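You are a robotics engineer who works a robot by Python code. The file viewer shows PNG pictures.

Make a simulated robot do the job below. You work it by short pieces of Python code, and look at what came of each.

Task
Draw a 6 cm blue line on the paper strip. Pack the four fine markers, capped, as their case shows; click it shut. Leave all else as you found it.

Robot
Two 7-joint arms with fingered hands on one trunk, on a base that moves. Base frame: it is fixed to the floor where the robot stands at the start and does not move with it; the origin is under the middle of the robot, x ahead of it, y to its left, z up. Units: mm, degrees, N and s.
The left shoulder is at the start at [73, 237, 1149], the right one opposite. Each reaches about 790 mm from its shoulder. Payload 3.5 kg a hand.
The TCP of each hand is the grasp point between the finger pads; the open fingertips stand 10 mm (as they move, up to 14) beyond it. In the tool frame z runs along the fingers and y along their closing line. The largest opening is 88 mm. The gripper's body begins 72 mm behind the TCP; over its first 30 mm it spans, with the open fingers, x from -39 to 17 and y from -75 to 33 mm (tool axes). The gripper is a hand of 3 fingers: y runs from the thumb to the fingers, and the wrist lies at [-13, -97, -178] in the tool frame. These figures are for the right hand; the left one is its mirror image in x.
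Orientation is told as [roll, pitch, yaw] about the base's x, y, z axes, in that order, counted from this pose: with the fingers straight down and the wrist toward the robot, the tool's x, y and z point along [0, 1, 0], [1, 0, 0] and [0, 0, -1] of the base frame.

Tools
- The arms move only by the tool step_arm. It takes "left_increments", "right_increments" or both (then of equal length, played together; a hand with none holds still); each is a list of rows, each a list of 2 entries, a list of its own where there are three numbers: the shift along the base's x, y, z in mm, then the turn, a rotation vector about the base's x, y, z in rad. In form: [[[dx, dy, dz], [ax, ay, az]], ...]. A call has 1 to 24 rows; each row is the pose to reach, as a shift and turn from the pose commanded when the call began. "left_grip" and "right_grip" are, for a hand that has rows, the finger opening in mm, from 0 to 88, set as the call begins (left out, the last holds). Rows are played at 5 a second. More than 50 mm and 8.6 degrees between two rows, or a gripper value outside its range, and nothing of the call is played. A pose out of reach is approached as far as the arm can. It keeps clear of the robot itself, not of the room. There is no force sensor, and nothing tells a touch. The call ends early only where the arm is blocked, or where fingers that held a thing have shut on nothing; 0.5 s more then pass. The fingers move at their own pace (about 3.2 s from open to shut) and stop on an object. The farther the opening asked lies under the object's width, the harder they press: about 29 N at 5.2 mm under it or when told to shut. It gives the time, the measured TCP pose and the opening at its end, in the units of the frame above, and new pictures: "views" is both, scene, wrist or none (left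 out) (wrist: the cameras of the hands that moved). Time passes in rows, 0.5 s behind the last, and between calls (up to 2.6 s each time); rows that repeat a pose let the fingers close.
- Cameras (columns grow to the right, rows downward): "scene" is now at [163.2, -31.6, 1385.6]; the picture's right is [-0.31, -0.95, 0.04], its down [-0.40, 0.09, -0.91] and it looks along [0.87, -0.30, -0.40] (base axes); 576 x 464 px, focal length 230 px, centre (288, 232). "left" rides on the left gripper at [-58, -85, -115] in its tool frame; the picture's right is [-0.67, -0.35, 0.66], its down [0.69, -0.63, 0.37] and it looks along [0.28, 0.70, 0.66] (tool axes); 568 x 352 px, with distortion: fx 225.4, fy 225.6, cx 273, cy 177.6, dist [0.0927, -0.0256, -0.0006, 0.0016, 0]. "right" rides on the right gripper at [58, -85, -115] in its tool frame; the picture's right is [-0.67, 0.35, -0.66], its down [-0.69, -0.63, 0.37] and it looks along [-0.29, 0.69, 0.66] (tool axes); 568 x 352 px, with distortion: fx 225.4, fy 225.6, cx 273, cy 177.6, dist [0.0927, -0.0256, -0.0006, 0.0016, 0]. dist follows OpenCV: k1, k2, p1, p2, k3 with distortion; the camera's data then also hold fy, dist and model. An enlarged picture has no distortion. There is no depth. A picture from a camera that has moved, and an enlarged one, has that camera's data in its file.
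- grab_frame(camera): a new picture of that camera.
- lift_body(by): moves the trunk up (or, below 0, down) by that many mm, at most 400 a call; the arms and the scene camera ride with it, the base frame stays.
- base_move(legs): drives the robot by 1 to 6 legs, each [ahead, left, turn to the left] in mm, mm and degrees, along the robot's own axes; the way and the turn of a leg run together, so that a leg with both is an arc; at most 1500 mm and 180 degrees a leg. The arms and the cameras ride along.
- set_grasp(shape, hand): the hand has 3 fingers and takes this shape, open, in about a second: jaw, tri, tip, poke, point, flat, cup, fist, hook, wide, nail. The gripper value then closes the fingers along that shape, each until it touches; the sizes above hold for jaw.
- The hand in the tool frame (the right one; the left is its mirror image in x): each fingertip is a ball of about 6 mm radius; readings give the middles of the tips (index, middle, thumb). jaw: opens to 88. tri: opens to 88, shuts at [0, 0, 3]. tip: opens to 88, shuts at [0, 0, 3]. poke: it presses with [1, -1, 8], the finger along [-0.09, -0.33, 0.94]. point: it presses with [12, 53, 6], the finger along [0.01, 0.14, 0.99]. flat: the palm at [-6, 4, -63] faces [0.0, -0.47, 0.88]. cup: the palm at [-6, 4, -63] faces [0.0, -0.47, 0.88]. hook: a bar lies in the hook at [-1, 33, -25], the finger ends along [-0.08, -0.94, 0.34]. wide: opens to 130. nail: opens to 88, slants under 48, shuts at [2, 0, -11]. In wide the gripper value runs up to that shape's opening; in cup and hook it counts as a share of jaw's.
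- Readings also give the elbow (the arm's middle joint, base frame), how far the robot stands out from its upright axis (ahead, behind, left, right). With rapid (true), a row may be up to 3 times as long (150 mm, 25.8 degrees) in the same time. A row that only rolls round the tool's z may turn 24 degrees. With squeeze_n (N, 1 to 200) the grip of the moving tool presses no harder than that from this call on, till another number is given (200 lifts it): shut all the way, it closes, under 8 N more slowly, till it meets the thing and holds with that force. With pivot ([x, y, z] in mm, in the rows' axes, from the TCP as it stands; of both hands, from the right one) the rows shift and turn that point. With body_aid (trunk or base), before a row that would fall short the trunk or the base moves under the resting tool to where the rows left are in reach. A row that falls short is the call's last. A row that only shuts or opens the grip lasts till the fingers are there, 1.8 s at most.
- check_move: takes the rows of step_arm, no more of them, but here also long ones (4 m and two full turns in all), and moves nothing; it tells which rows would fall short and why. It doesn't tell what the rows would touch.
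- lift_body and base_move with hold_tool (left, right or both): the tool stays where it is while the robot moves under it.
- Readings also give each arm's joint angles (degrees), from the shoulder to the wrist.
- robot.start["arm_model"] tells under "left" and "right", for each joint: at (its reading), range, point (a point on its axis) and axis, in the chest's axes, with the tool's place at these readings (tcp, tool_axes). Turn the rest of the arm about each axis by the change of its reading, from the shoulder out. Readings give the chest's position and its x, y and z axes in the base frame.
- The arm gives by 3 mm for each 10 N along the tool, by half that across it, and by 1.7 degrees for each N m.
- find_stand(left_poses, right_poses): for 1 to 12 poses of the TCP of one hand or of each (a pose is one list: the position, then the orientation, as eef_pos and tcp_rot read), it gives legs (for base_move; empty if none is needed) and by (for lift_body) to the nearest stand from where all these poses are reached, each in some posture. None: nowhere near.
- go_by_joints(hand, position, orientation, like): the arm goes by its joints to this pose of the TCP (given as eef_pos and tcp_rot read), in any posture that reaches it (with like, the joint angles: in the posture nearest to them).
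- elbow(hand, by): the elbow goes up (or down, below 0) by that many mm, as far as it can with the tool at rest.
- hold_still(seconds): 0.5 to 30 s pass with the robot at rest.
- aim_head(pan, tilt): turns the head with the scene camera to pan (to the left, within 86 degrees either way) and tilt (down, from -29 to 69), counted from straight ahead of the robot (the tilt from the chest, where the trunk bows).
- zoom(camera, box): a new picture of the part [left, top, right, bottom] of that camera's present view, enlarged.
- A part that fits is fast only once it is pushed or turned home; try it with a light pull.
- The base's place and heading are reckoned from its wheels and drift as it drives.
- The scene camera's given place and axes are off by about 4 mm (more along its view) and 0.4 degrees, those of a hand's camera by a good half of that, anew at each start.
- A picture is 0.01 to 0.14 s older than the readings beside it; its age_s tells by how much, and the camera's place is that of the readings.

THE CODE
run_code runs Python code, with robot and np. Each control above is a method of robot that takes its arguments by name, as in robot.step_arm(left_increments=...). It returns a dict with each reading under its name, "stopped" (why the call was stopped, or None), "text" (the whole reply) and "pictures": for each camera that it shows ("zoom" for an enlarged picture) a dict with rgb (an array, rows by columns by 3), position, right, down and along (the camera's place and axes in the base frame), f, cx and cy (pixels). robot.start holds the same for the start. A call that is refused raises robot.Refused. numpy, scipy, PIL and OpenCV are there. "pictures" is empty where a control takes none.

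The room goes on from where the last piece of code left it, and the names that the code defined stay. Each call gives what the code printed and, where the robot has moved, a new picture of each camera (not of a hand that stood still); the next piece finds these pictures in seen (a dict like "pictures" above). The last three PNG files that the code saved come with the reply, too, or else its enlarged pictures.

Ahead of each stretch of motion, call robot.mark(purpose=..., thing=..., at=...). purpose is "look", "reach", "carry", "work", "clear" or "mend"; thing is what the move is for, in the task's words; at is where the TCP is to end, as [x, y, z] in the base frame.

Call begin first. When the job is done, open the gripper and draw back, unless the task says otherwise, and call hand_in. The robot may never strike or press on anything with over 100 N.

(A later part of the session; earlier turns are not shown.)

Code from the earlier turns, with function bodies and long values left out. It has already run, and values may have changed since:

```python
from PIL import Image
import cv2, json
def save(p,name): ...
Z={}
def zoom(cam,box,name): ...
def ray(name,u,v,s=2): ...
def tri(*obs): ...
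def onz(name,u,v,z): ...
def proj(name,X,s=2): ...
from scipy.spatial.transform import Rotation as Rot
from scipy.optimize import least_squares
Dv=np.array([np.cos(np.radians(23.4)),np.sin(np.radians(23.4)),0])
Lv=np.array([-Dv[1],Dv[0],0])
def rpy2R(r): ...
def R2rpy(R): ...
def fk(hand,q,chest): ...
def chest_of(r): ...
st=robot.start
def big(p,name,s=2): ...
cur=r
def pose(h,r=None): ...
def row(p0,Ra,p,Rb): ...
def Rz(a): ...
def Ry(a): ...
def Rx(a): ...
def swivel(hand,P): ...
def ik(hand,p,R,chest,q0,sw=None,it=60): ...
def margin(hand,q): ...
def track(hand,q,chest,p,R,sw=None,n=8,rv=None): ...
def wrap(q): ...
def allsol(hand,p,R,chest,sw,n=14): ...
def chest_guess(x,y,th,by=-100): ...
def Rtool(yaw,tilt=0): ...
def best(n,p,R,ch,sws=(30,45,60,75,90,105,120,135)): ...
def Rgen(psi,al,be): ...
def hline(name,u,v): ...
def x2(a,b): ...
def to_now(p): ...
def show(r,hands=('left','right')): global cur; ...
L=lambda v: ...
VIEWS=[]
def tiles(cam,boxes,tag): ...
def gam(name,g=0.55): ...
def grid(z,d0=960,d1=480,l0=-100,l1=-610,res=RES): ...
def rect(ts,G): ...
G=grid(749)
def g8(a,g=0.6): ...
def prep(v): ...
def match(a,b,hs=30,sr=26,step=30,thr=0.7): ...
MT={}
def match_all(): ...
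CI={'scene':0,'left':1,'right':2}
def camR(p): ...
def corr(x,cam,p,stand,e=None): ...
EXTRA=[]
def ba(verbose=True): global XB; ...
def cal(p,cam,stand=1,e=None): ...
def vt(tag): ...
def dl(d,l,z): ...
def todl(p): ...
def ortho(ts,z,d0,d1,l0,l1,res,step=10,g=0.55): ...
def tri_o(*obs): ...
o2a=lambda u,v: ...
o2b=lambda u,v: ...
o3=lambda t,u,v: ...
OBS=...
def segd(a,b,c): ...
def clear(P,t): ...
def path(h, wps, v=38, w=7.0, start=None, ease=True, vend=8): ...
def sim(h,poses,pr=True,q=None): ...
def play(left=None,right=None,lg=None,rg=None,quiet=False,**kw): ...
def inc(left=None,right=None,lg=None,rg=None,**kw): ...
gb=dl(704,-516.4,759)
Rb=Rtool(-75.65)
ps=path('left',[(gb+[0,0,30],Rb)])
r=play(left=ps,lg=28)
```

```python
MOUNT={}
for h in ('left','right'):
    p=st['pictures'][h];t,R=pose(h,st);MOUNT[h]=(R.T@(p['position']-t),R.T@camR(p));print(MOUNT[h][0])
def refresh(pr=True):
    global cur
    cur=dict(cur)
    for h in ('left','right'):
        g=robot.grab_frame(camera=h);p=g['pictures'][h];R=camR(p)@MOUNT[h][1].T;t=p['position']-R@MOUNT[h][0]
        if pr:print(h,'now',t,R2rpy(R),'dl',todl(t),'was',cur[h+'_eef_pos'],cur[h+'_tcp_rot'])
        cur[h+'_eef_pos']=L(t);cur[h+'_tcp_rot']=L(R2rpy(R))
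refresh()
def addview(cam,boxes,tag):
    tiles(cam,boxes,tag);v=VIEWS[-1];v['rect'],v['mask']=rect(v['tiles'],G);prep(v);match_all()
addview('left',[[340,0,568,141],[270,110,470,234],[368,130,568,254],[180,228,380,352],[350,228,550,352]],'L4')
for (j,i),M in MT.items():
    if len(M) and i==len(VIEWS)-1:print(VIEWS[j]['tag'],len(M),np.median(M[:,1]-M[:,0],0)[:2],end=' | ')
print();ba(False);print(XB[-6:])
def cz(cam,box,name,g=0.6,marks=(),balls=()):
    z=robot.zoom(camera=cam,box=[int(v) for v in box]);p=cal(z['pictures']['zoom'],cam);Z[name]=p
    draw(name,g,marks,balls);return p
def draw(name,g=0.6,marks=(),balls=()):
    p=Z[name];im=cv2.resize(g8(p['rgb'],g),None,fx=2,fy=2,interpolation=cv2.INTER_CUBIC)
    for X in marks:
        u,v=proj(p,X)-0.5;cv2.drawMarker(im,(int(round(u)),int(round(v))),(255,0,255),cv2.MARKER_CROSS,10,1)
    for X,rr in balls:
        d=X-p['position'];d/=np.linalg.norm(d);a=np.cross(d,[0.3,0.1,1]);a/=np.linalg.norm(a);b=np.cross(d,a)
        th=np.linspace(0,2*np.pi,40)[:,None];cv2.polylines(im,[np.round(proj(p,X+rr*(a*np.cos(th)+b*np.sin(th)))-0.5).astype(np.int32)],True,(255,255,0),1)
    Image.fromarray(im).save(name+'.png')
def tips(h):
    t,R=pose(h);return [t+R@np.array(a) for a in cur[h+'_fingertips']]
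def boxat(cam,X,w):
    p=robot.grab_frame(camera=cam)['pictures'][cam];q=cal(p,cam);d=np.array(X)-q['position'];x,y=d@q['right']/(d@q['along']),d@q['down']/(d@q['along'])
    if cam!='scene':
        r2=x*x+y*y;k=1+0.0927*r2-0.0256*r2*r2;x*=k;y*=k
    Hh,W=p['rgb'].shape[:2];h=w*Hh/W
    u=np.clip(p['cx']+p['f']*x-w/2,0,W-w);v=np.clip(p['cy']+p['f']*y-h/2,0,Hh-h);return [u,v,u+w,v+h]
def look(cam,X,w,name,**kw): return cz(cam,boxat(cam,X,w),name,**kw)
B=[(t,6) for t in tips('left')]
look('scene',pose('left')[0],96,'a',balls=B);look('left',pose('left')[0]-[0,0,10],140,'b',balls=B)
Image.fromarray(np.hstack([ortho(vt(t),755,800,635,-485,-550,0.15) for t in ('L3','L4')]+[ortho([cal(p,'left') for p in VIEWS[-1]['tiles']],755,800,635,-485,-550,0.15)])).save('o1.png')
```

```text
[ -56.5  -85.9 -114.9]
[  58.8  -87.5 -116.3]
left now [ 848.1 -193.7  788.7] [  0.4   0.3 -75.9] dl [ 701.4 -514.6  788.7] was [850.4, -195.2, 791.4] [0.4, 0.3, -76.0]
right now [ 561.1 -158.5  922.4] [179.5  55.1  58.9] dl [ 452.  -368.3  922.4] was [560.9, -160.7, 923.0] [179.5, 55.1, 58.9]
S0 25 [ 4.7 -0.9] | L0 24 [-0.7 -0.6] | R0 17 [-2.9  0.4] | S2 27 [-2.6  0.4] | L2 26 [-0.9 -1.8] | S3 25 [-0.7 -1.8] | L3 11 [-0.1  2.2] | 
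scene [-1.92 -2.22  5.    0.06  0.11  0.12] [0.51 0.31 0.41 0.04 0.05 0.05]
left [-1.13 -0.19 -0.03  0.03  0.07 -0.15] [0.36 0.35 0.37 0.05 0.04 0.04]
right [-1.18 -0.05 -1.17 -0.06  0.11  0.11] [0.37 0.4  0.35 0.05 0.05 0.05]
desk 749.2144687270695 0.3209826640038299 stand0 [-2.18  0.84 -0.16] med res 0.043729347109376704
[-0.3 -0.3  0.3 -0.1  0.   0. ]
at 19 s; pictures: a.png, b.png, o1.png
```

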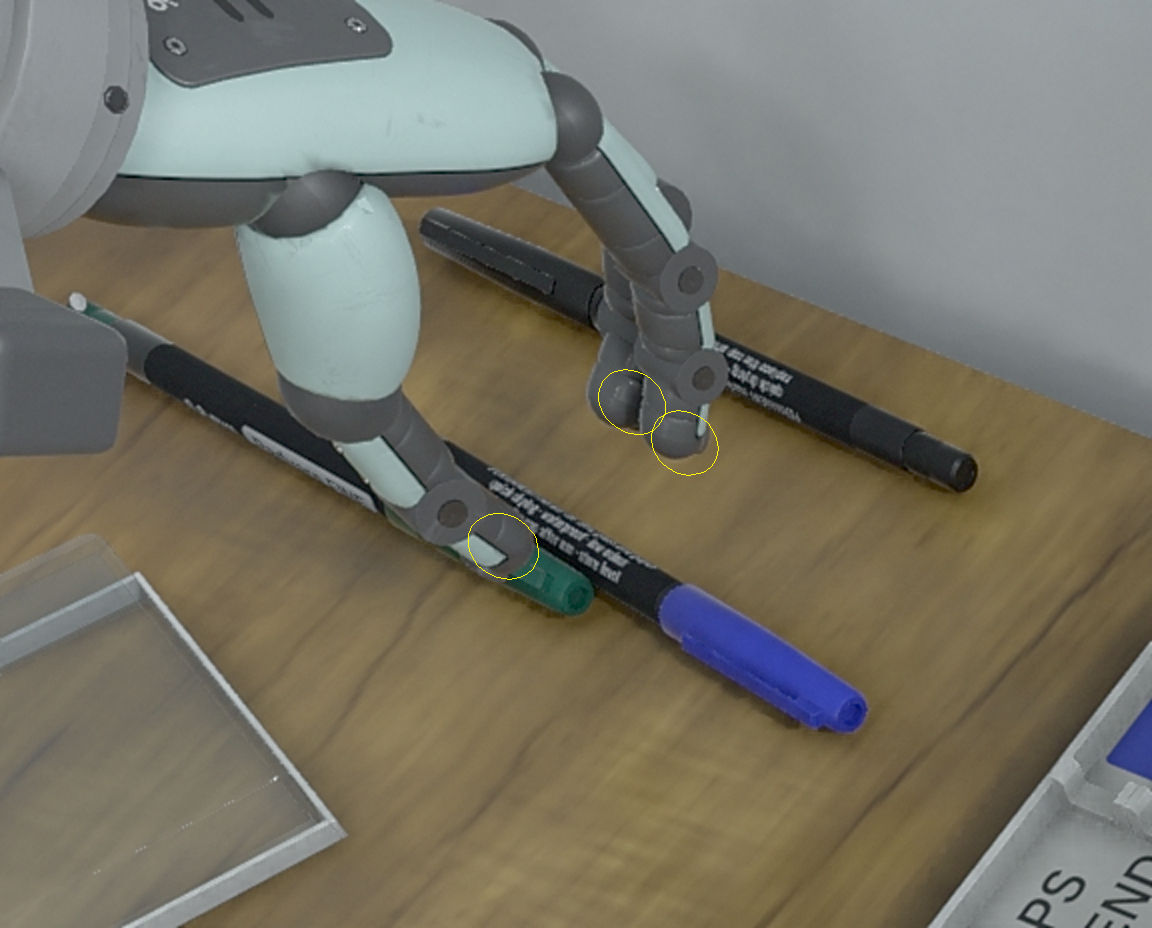

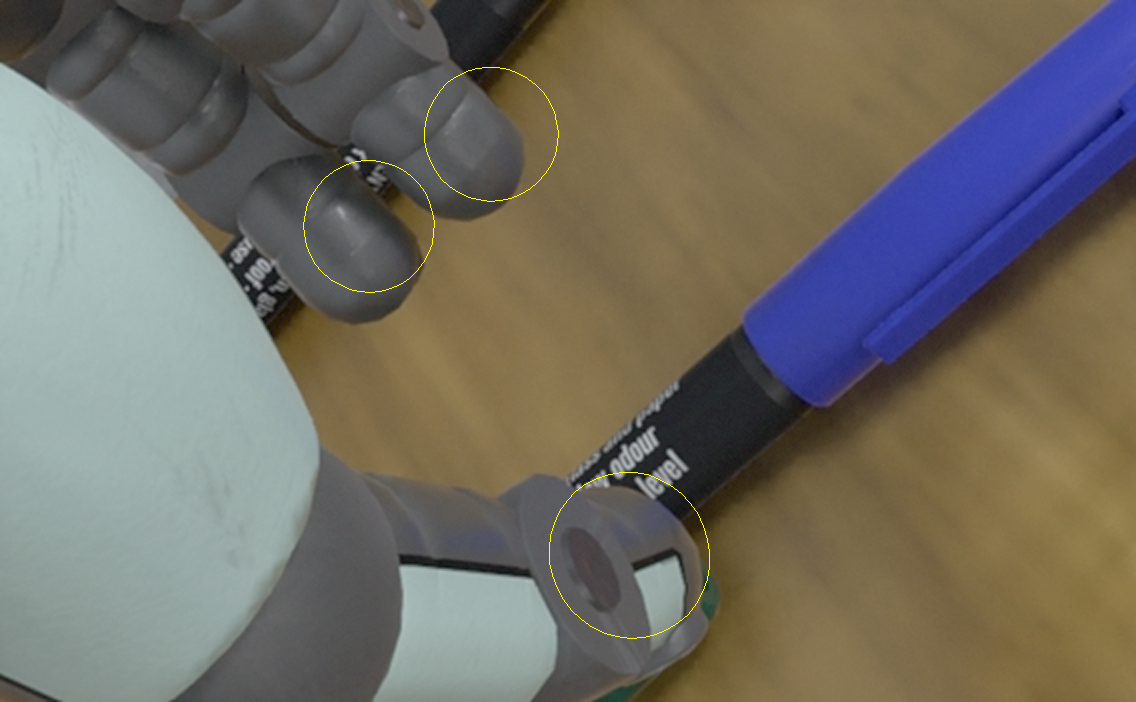

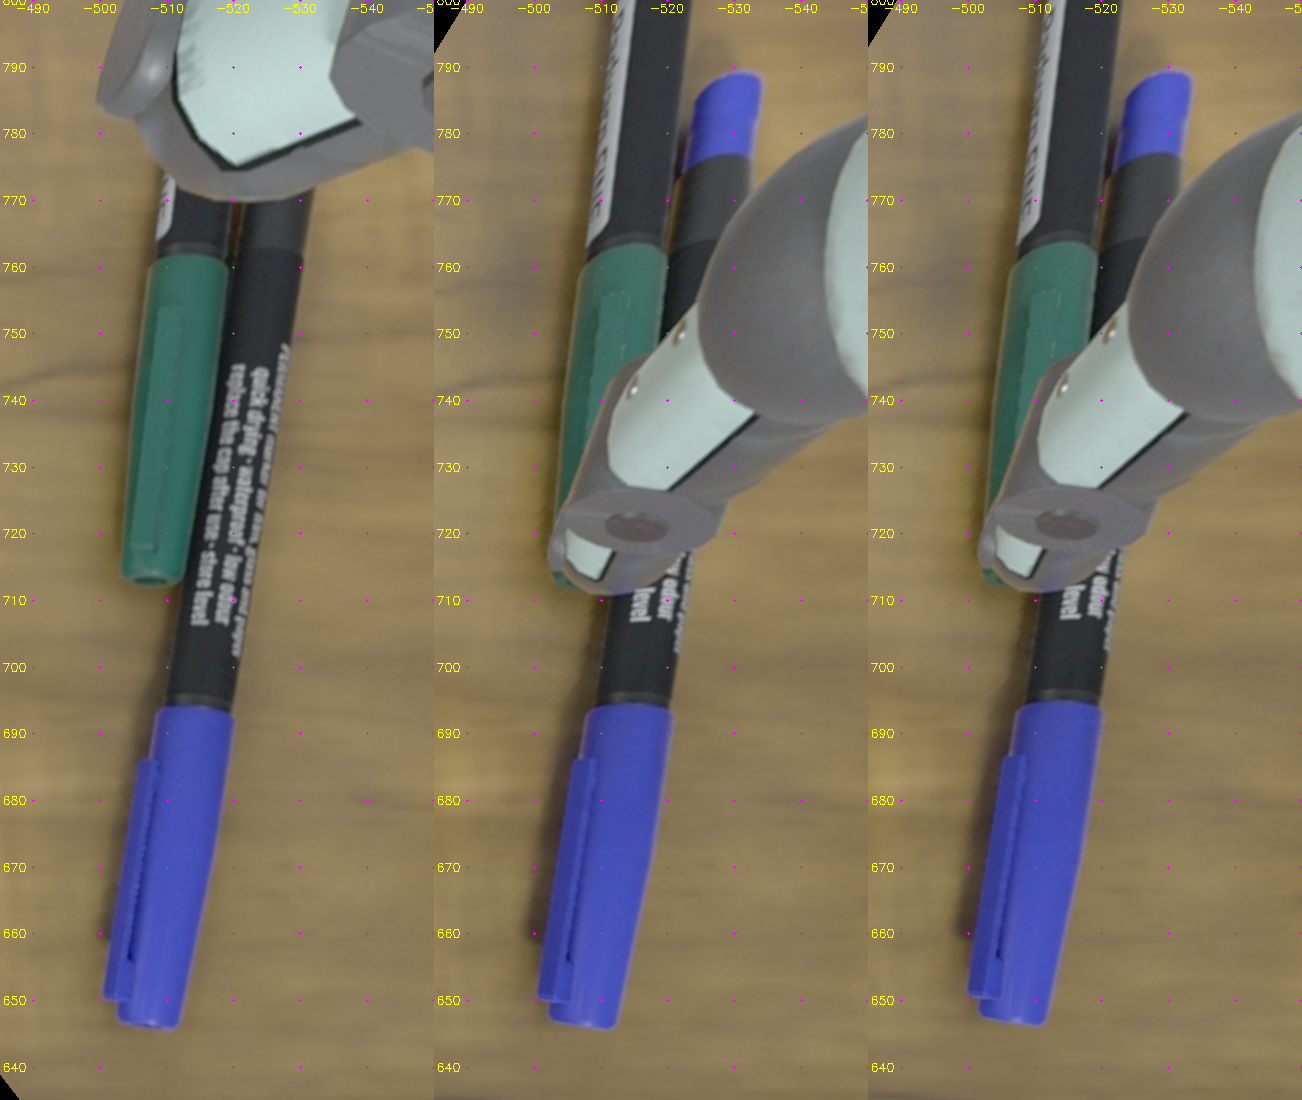

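```python
cur=r;VIEWS[-1]['state']=dict(r)
for v in VIEWS:
    if v['cam']!='scene':
        h=v['cam'];p=v['tiles'][0];t,R=pose(h,v['state'])
        with np.printoptions(precision=2):print(v['tag'],R.T@(p['position']-t),np.degrees(Rot.from_matrix(R.T@camR(p)@MOUNT[h][1].T).as_rotvec()))
B=[(t,6) for t in tips('left')]
draw('a',balls=B);draw('b',balls=B)
t,R=pose('left')
for o in [(('a',677,432),('b',466,163)),(('a',622,400),('b',359,263)),(('a',505,543),('b',635,560))]:
    x,e=tri(*o);print(R.T@(x-t),e,todl(x))
print(robot.check_move(left_increments=[[[0,0,0],[0,0,0]]])['text'],tips('left'))
```

```text
L0 [ -56.55  -85.9  -114.95] [0. 0. 0.]
R0 [  58.75  -87.5  -116.35] [0. 0. 0.]
L2 [ -58.25  -87.21 -113.95] [-0.03  0.16 -0.05]
L3 [ -58.83  -85.38 -115.3 ] [-0.05 -0.02  0.15]
R3 [  56.28  -83.93 -115.58] [ 0.13  0.1  -0.03]
L4 [ -58.45  -87.91 -112.25] [-0.04 -0.03 -0.07]
[-3.3 19.3  8.4] [0.5 0.5] [ 696.6 -535.3  782.9]
[10.8 18.8  7.7] [0.3 0.3] [ 710.6 -537.2  783.6]
[ -1.3 -22.8   6. ] [0.7 0.7] [ 705.4 -494.2  785.5]
every row is in reach
left fingertips at the last pose, as now bent (base frame): [[851.0, -216.0, 787.0], [865.0, -213.0, 787.0], [846.0, -175.0, 787.0]] [array([ 849.2, -215.7,  787.3]), array([ 863.5, -213.1,  788.8]), array([ 845.8, -174.8,  788.3])]
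at 19 s; pictures: scene, a.png, b.png
```

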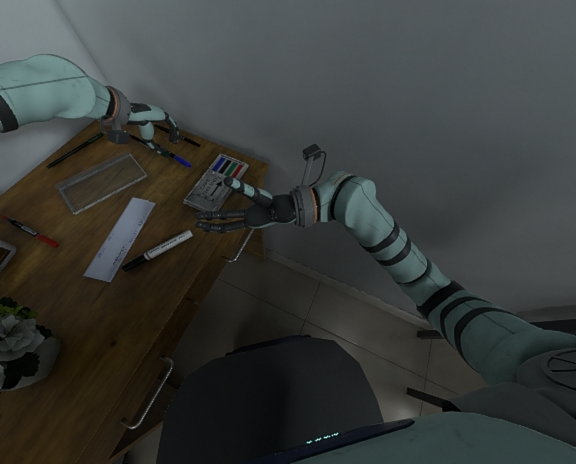

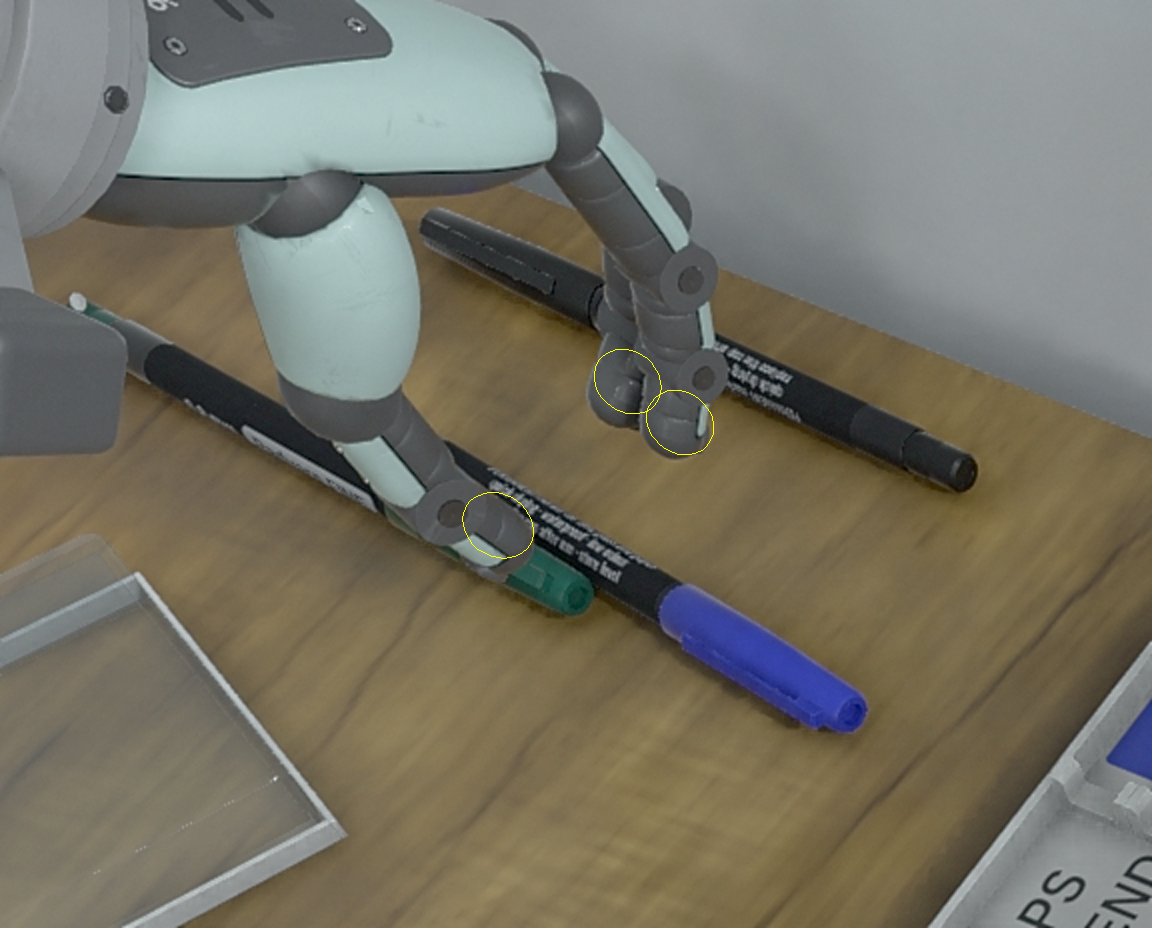

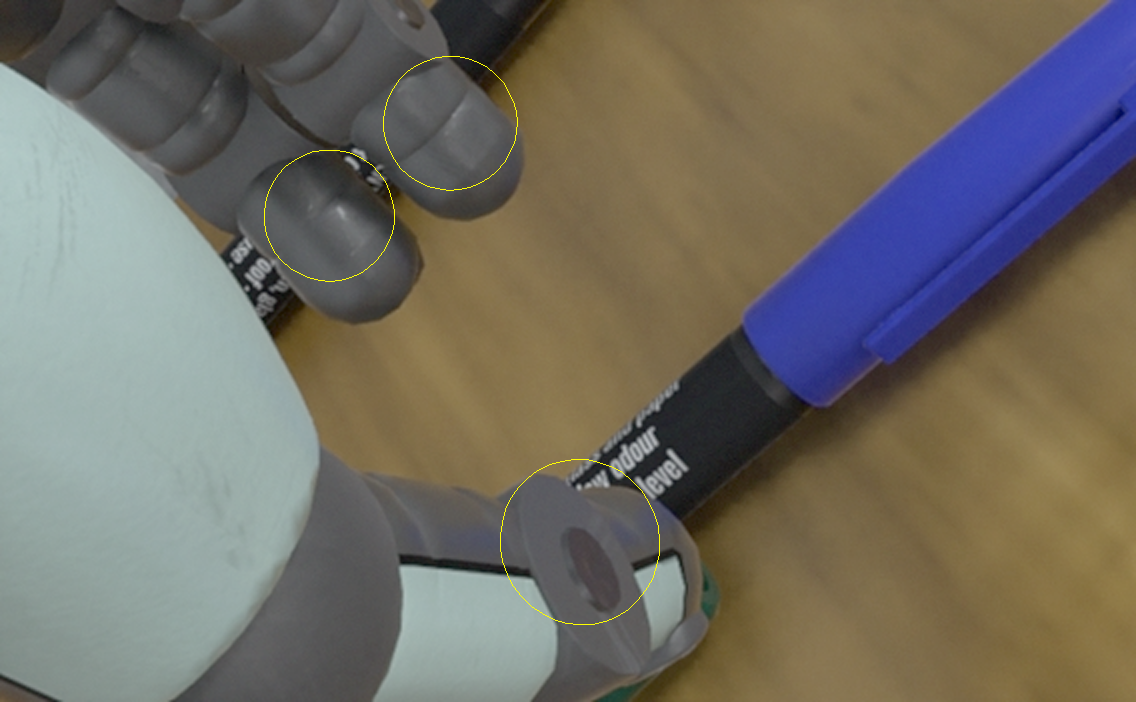

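```python
for h in ('left','right'):
    Rs=[pose(h,v['state'])[1].T@camR(v['tiles'][0]) for v in VIEWS if v['cam']==h]
    MOUNT[h]=(np.array([-58. if h=='left' else 58.,-85,-115]),Rot.from_matrix(Rs).mean().as_matrix())
def cam2tcp(h,p):
    R=camR(p)@MOUNT[h][1].T;return p['position']-R@MOUNT[h][0],R
for v in VIEWS:
    if v['cam']!='scene':
        t,R=cam2tcp(v['cam'],v['tiles'][0]);print(v['tag'],t,R2rpy(R),v['state'][v['cam']+'_eef_pos'])
refresh()
B=[(t,6) for t in tips('left')]
draw('a',balls=B);draw('b',balls=B)
B=[(t,6) for t in tips('right')]
look('scene',pose('right')[0],96,'c',balls=B)
```

```text
L0 [ 555.7   69.2 1057.5] [0.2 0.1 0.1] [556.7, 67.8, 1057.6]
R0 [ 433.3 -355.2  944.4] [-0.1  0.   0.1] [435.7, -355.8, 942.9]
L2 [649.6 151.9 974.1] [ -0.1   0.1 -45. ] [651.1, 150.2, 975.0]
L3 [ 822.3 -181.   976.4] [ -0.   -0.  -75.8] [823.5, -180.9, 976.1]
R3 [ 557.4 -158.9  922.8] [179.3  55.2  58.7] [558.7, -159.9, 923.8]
L4 [ 849.3 -192.4  788.6] [  0.3   0.3 -75.9] [850.4, -195.2, 791.4]
left now [ 849.3 -192.4  788.6] [  0.3   0.3 -75.9] dl [ 703.  -513.9  788.6] was [850.4, -195.2, 791.4] [0.4, 0.3, -76.0]
right now [ 560.3 -161.1  923.5] [179.5  55.2  58.9] dl [ 450.2 -370.3  923.5] was [560.9, -160.7, 923.0] [179.5, 55.1, 58.9]
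at 19 s; pictures: a.png, b.png, c.png
```

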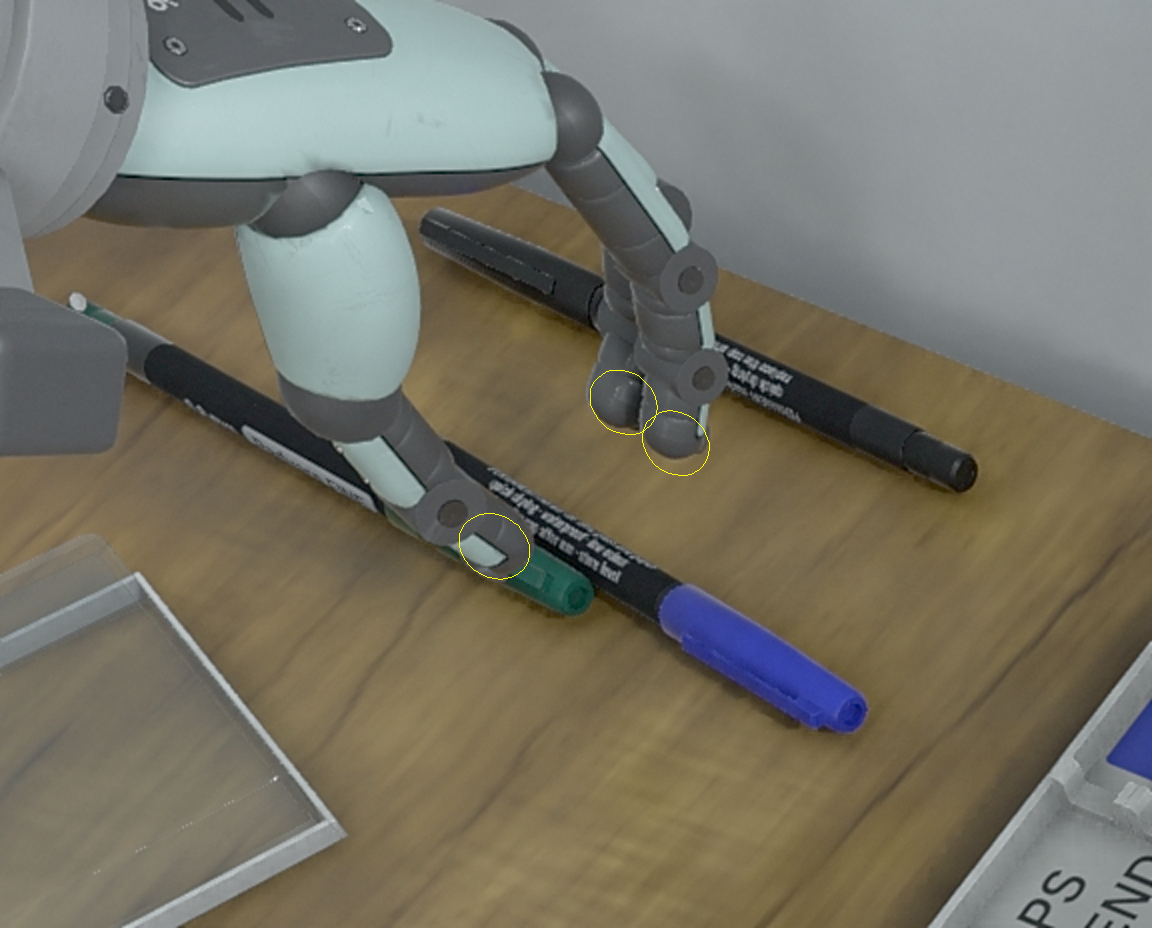

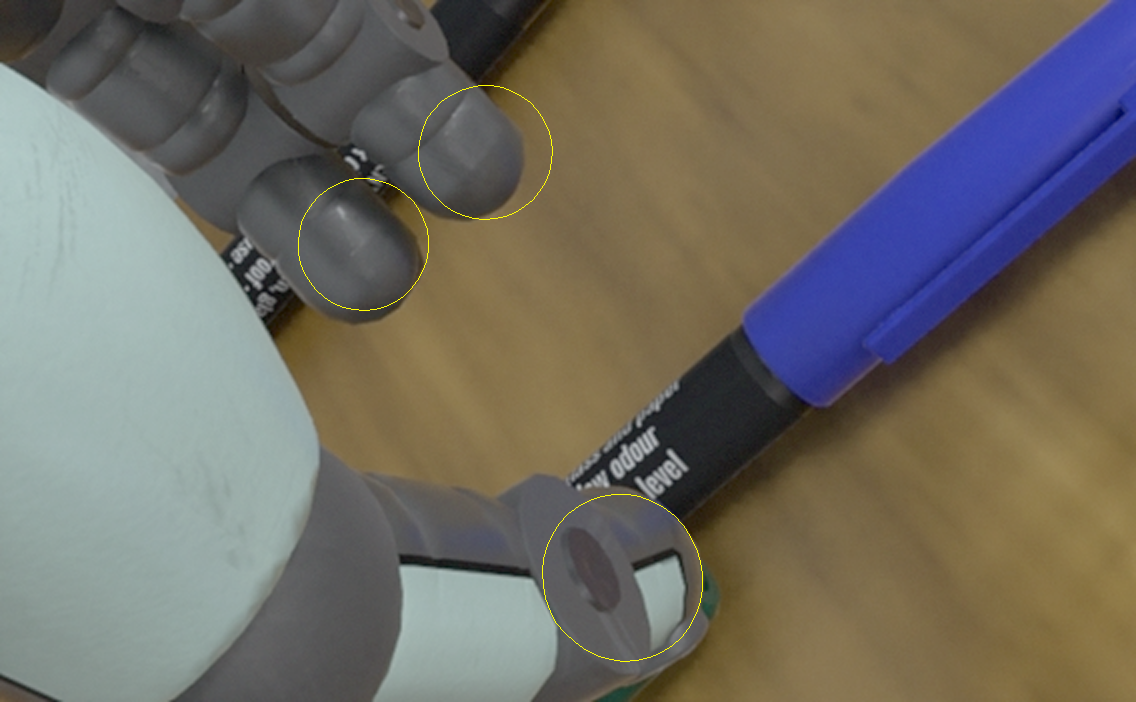

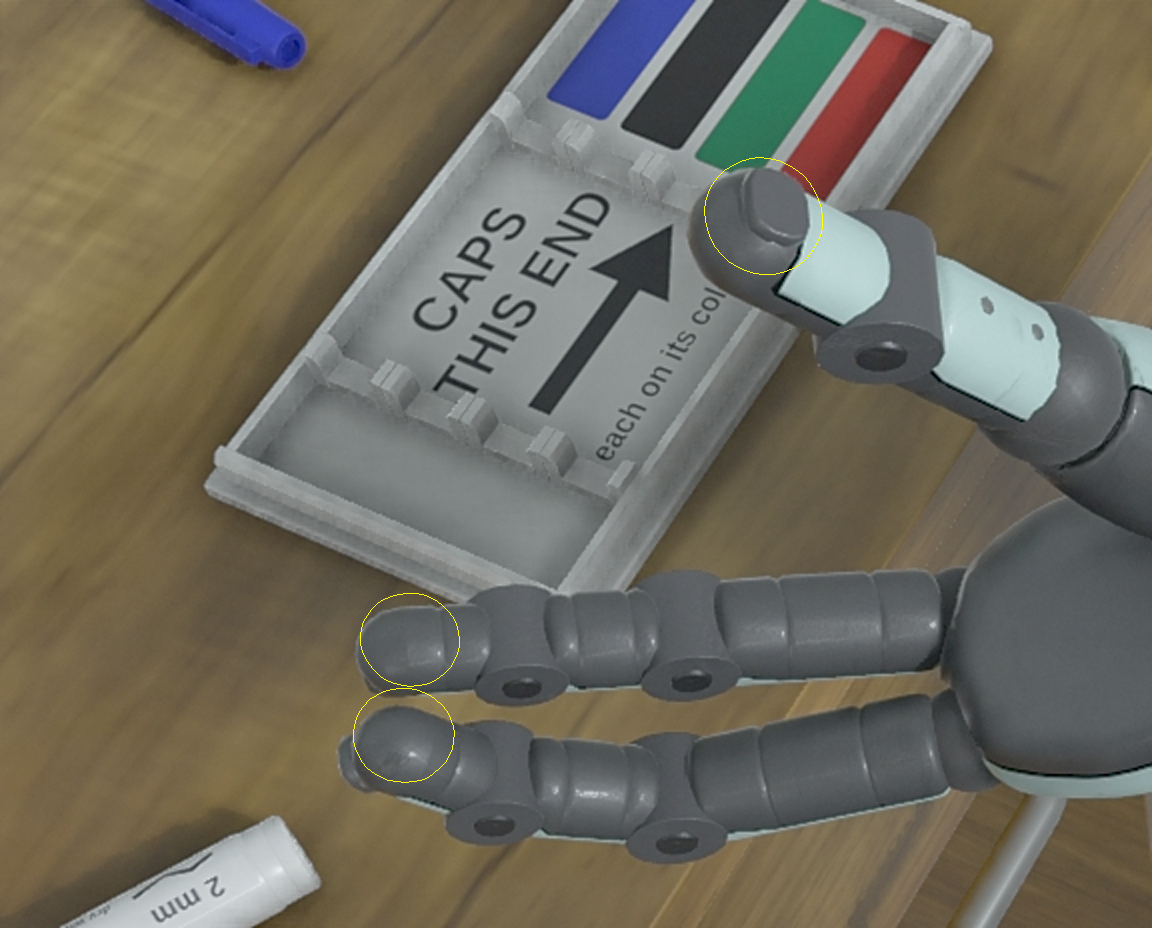

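```python
gb=dl(704.2,-516.3,758.8)
robot.mark(purpose='reach',thing='blue marker',at=L(gb))
r=play(left=path('left',[(gb,Rb)],v=20,vend=4));refresh()
r=inc(left=[[0,0,0]],lg=0);refresh()
B=[(t,6) for t in tips('left')]
look('scene',pose('left')[0],96,'a',balls=B);look('left',pose('left')[0],160,'b',balls=B)
```

```text
t 20.0 stopped: None
  left [854.3, -197.0, 760.4] [-0.2, -0.5, -75.4] w 26.5 q [97.5, 53.3, -93.7, 72.3, 116.2, -37.0, -2.1] elb [713.6, 144.5, 1039.0] l -151 sw 110 tips [[-6.1, 19.6, 4.0], [8.4, 20.6, 2.6], [0.5, -20.9, 3.2]]
  chest [241.6, -9.0, 1034.7] [0.8225, -0.4891, -0.2903] base [191.7, 20.7, -30.8] [731.0, 264.0, 447.0, 420.0]
["left joints allow a turn about the tool's z of: [40.0, -10.0]"]
left now [ 852.4 -196.6  760.2] [ -0.1  -0.3 -75.4] dl [ 704.2 -519.   760.2] was [854.3, -197.0, 760.4] [-0.2, -0.5, -75.4]
right now [ 560.3 -161.1  923.6] [179.4  55.2  58.9] dl [ 450.2 -370.3  923.6] was [560.9, -160.7, 923.1] [179.5, 55.1, 58.9]
t 21.7 stopped: None
  left [852.5, -197.4, 760.6] [-0.2, -0.4, -75.3] w 3.3 q [97.6, 53.3, -93.7, 72.3, 116.2, -37.0, -2.1] elb [715.8, 143.8, 1039.7] l -152 sw 110 tips [[-4.9, 7.0, 3.0], [5.1, 8.3, 2.7], [-0.3, -7.1, 1.9]]
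  chest [241.1, -8.6, 1034.8] [0.8227, -0.4892, -0.2897] base [191.7, 20.7, -30.8] [721.0, 264.0, 448.0, 420.0]
["left joints allow a turn about the tool's z of: [40.0, -10.0]"]
left now [ 852.7 -195.   760.9] [ -0.   -0.4 -75.3] dl [ 705.1 -517.6  760.9] was [852.5, -197.4, 760.6] [-0.2, -0.4, -75.3]
right now [ 560.  -160.9  923.6] [179.4  55.2  58.9] dl [ 450.1 -370.1  923.6] was [560.1, -161.0, 923.1] [179.5, 55.1, 58.9]
at 22 s; pictures: scene, left, a.png, b.png
```

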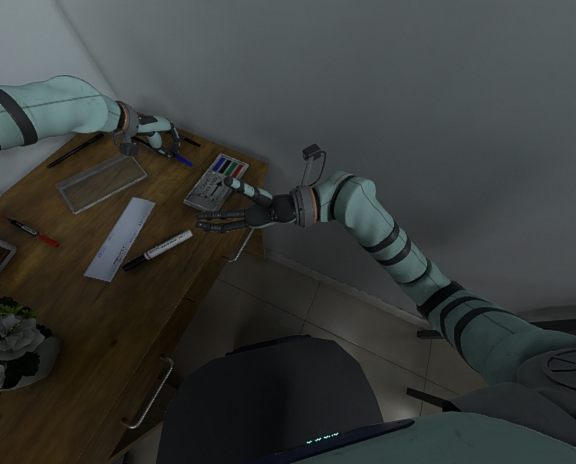

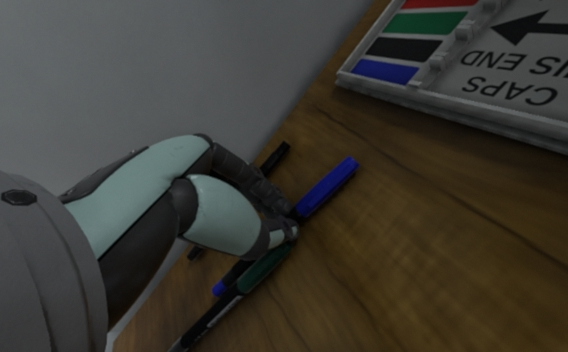

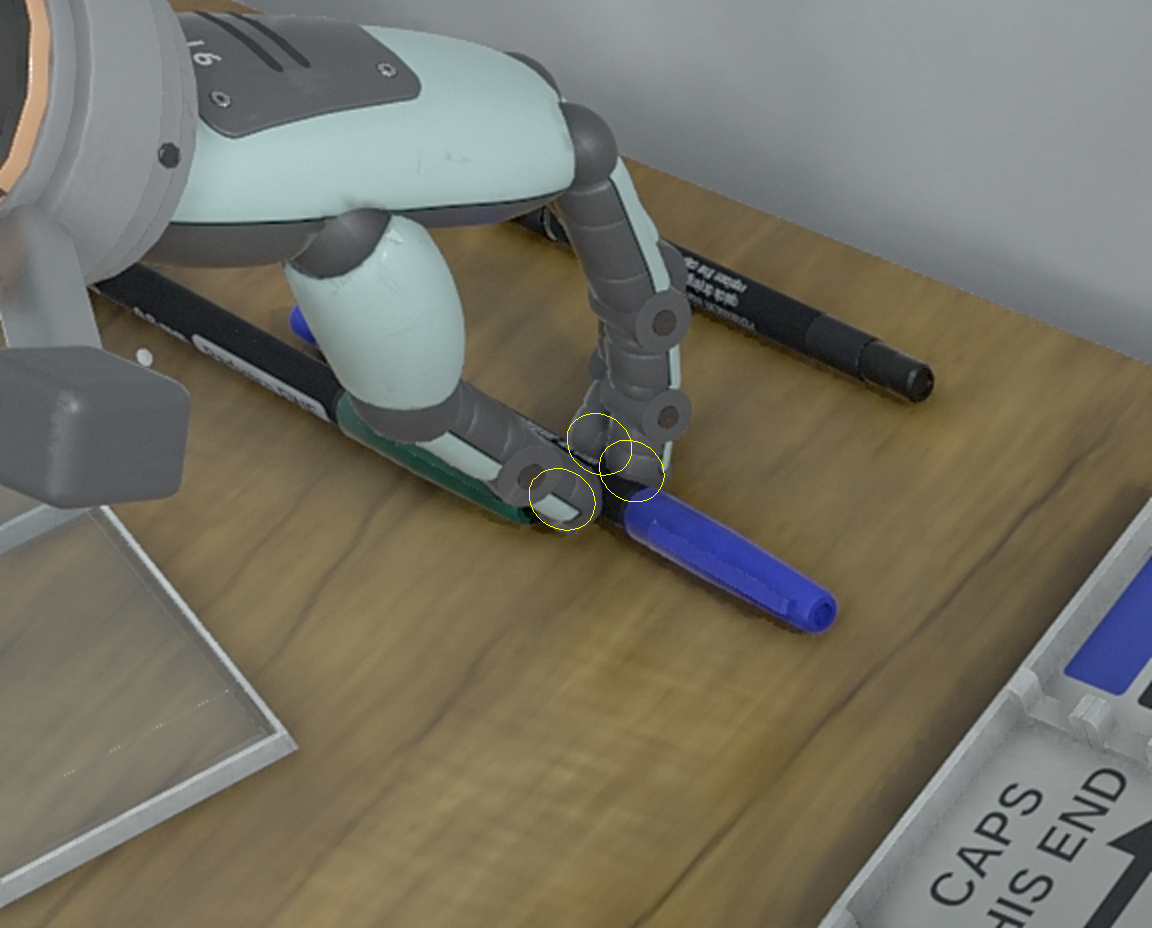

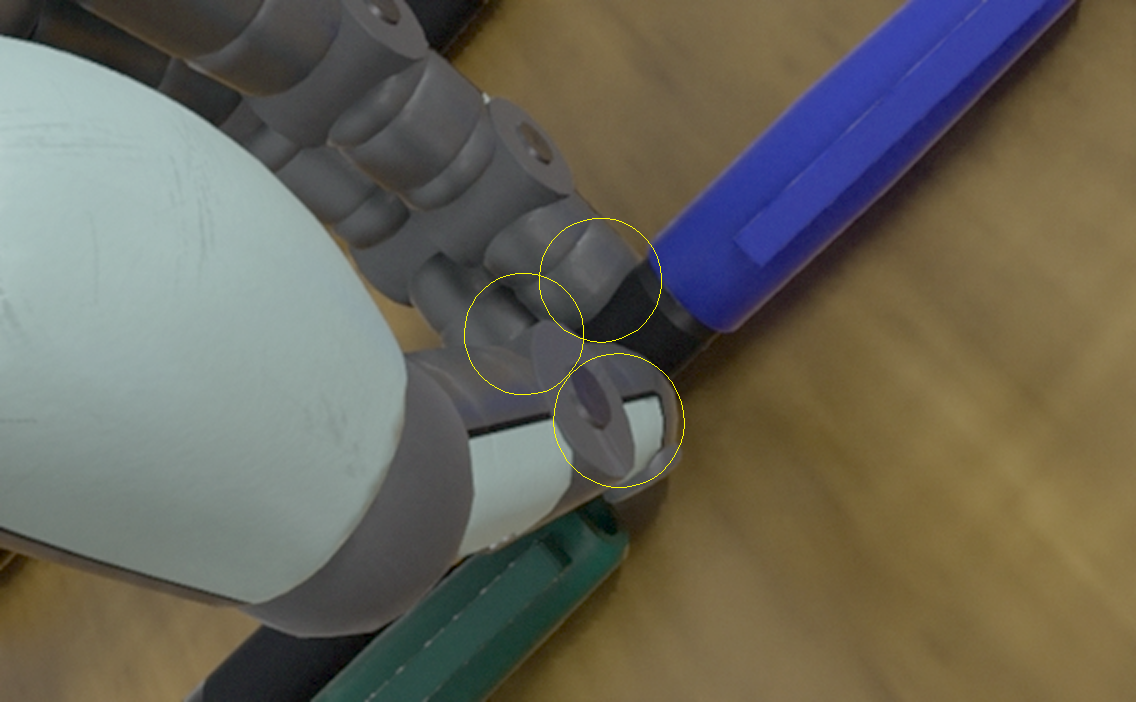

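```python
addview('left',[[340,0,568,141],[270,110,470,234],[368,130,568,254],[180,228,380,352],[350,228,550,352]],'L5')
def ba(verbose=True):
    global XB
    n=len(VIEWS)
    sig=np.r_[3,3,5,.3,.3,.3,1.7,1.7,2.5,.2,.2,.2,1.7,1.7,2.5,.2,.2,.2,30,6,6,1,np.tile([.9,.9,.9,.12,.12,.12],n)]
    def f(x,raw=False):
        C=[corr(x,v['cam'],v['tiles'][0],v['stand'],x[22+6*k:28+6*k]) for k,v in enumerate(VIEWS)];out=[]
        for (j,i),M in MT.items():
            if len(M)<4:continue
            P=[]
            for k,X in ((j,M[:,0]),(i,M[:,1])):
                d=(X-VIEWS[k]['tiles'][0]['position'])@C[k][1].T;P.append(C[k][0]+d*((749+x[18]-C[k][0][2])/d[:,2:]))
            out.append((P[0]-P[1])[:,:2].ravel())
        e=np.concatenate(out)
        if raw:return e
        e=e/0.3;e=e/(1+e*e)**0.4
        return np.concatenate([e,x/sig]+[g(x) for g in EXTRA])
    x0=np.zeros(22+6*n);x0[:len(XB)]=XB
    s=least_squares(f,x0);XB=s.x;sd=np.sqrt(np.diag(np.linalg.inv(s.jac.T@s.jac)))
    with np.printoptions(precision=2):
        for c in CI:print(c,XB[6*CI[c]:6*CI[c]+6],sd[6*CI[c]:6*CI[c]+6])
        print('desk',749+XB[18],sd[18],'stand0',XB[19:22],'med res',np.median(np.abs(f(XB,True))))
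        if verbose:
            for v,e in zip(VIEWS,XB[22:].reshape(-1,6)):print(v['tag'],e)
addview('scene',[[x,y,x+96,y+77] for x,y in [(0,190),(40,140),(115,110),(170,140),(70,200),(130,190),(60,260)]],'S5')
ba()
def tcp_of(tag):
    k=[v['tag'] for v in VIEWS].index(tag);v=VIEWS[k];h=v['cam'];e=XB[22+6*k:28+6*k];p=v['tiles'][0]
    R=cv2.Rodrigues(np.radians(e[3:]))[0]@camR(p)@MOUNT[h][1].T;return p['position']+e[:3]-R@MOUNT[h][0],R
for t in ('L3','L4','L5'):
    p,R=tcp_of(t);print(t,p,todl(p),R2rpy(R))
Image.fromarray(np.hstack([ortho(vt(t),755,800,635,-485,-550,0.15) for t in ('L3','L5','S5')])).save('o1.png')
```

```text
scene [-1.42 -1.92  5.13  0.05  0.07  0.12] [0.97 0.72 0.96 0.06 0.07 0.08]
left [-0.51 -0.38 -0.4   0.04  0.03 -0.15] [0.81 0.85 0.82 0.07 0.06 0.07]
right [-1.42  0.04 -0.96 -0.04  0.1   0.1 ] [0.76 0.86 0.82 0.08 0.08 0.08]
desk 749.6640477011878 0.815112361750109 stand0 [-1.52  0.59 -0.15] med res 0.037576824844848034
S0 [-0.16 -0.27  0.3  -0.01 -0.01  0.02]
L0 [-0.18  0.13 -0.11  0.02 -0.02 -0.02]
R0 [ 0.1   0.34 -0.31  0.03 -0.01 -0.02]
S2 [ 0.02  0.12  0.05 -0.01 -0.01  0.01]
L2 [ 0.19 -0.3   0.56 -0.02  0.03  0.01]
S3 [ 0.89 -0.47 -0.41  0.03  0.04 -0.03]
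L3 [ 0.87  1.1  -0.89  0.07  0.02 -0.04]
R3 [-0.19 -0.23  0.21 -0.01  0.01  0.04]
L4 [-0.   -0.57  0.6  -0.06  0.02  0.07]
L5 [-0.93 -0.47  0.01 -0.03 -0.01  0.  ]
S5 [-0.61  0.62  0.   -0.02 -0.03 -0.02]
L3 [ 823.1 -179.8  975.4] [ 684.  -491.9  975.4] [ -0.1   0.1 -75.9]
L4 [ 849.3 -193.   789.3] [ 702.8 -514.4  789.3] [  0.3   0.2 -75.9]
L5 [ 851.8 -195.5  760.9] [ 704.1 -517.7  760.9] [ -0.   -0.4 -75.3]
at 22 s; pictures: o1.png
```

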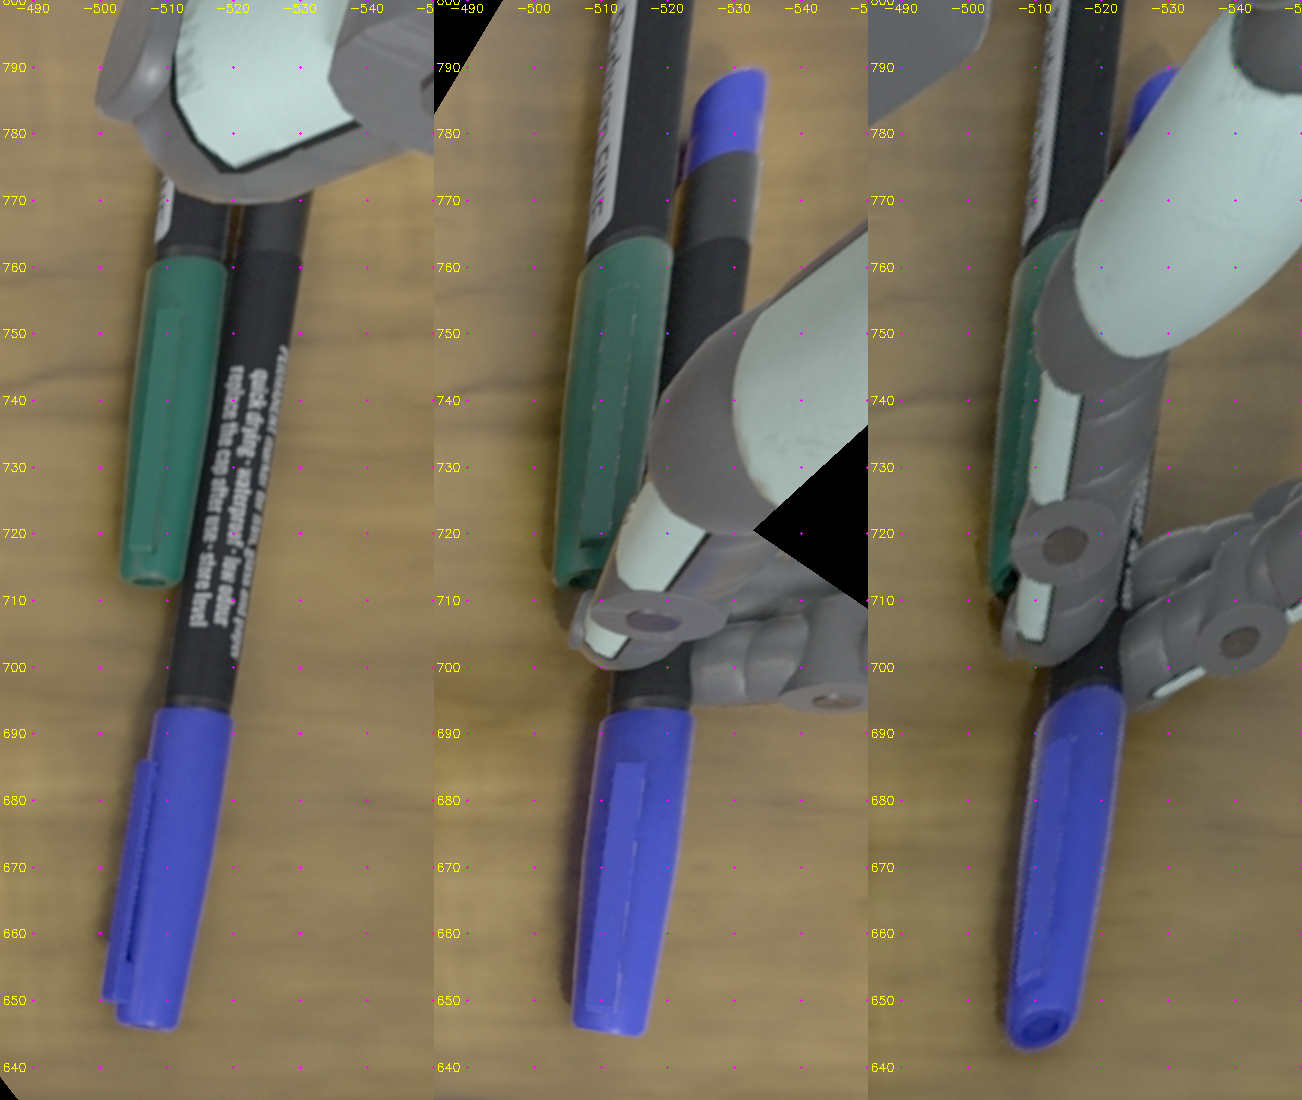

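```python
robot.mark(purpose='carry',thing='blue marker',at=[720,-120,900])
r=inc(left=[[0,0,2],[0,0,6],[0,0,12],[0,0,16]]);refresh()
B=[(t,6) for t in tips('left')]
look('scene',pose('left')[0],96,'a');look('left',pose('left')[0],260,'b')
```

```text
t 22.9 stopped: stopped in row 4 (left hand): the held thing left the tool; the commanded pose is now the measured one
  left [854.2, -199.0, 776.5] [-0.2, -0.3, -75.3] w 0.0 q [99.0, 54.3, -93.4, 73.3, 116.7, -38.6, -0.9] elb [713.5, 145.6, 1048.4] l -150 sw 110 tips [[-4.6, 2.9, 2.8], [9.0, 4.2, 3.9], [2.0, -1.5, 1.6]]
  chest [241.4, -9.0, 1034.7] [0.8225, -0.4891, -0.2902] base [191.7, 20.7, -30.8] [722.0, 264.0, 450.0, 420.0]
["left joints allow a turn about the tool's z of: [50.0, -10.0]", 'stopped in row 4 (left hand): the held thing left the tool; the commanded pose is now the measured one']
left now [ 853.  -198.   775.6] [  0.   -0.4 -75.4] dl [ 704.2 -520.4  775.6] was [854.2, -199.0, 776.5] [-0.2, -0.3, -75.3]
right now [ 560.1 -161.1  923.7] [179.4  55.2  58.9] dl [ 450.  -370.2  923.7] was [560.1, -161.2, 923.2] [179.5, 55.1, 58.9]
at 23 s; pictures: scene, left, a.png, b.png
```

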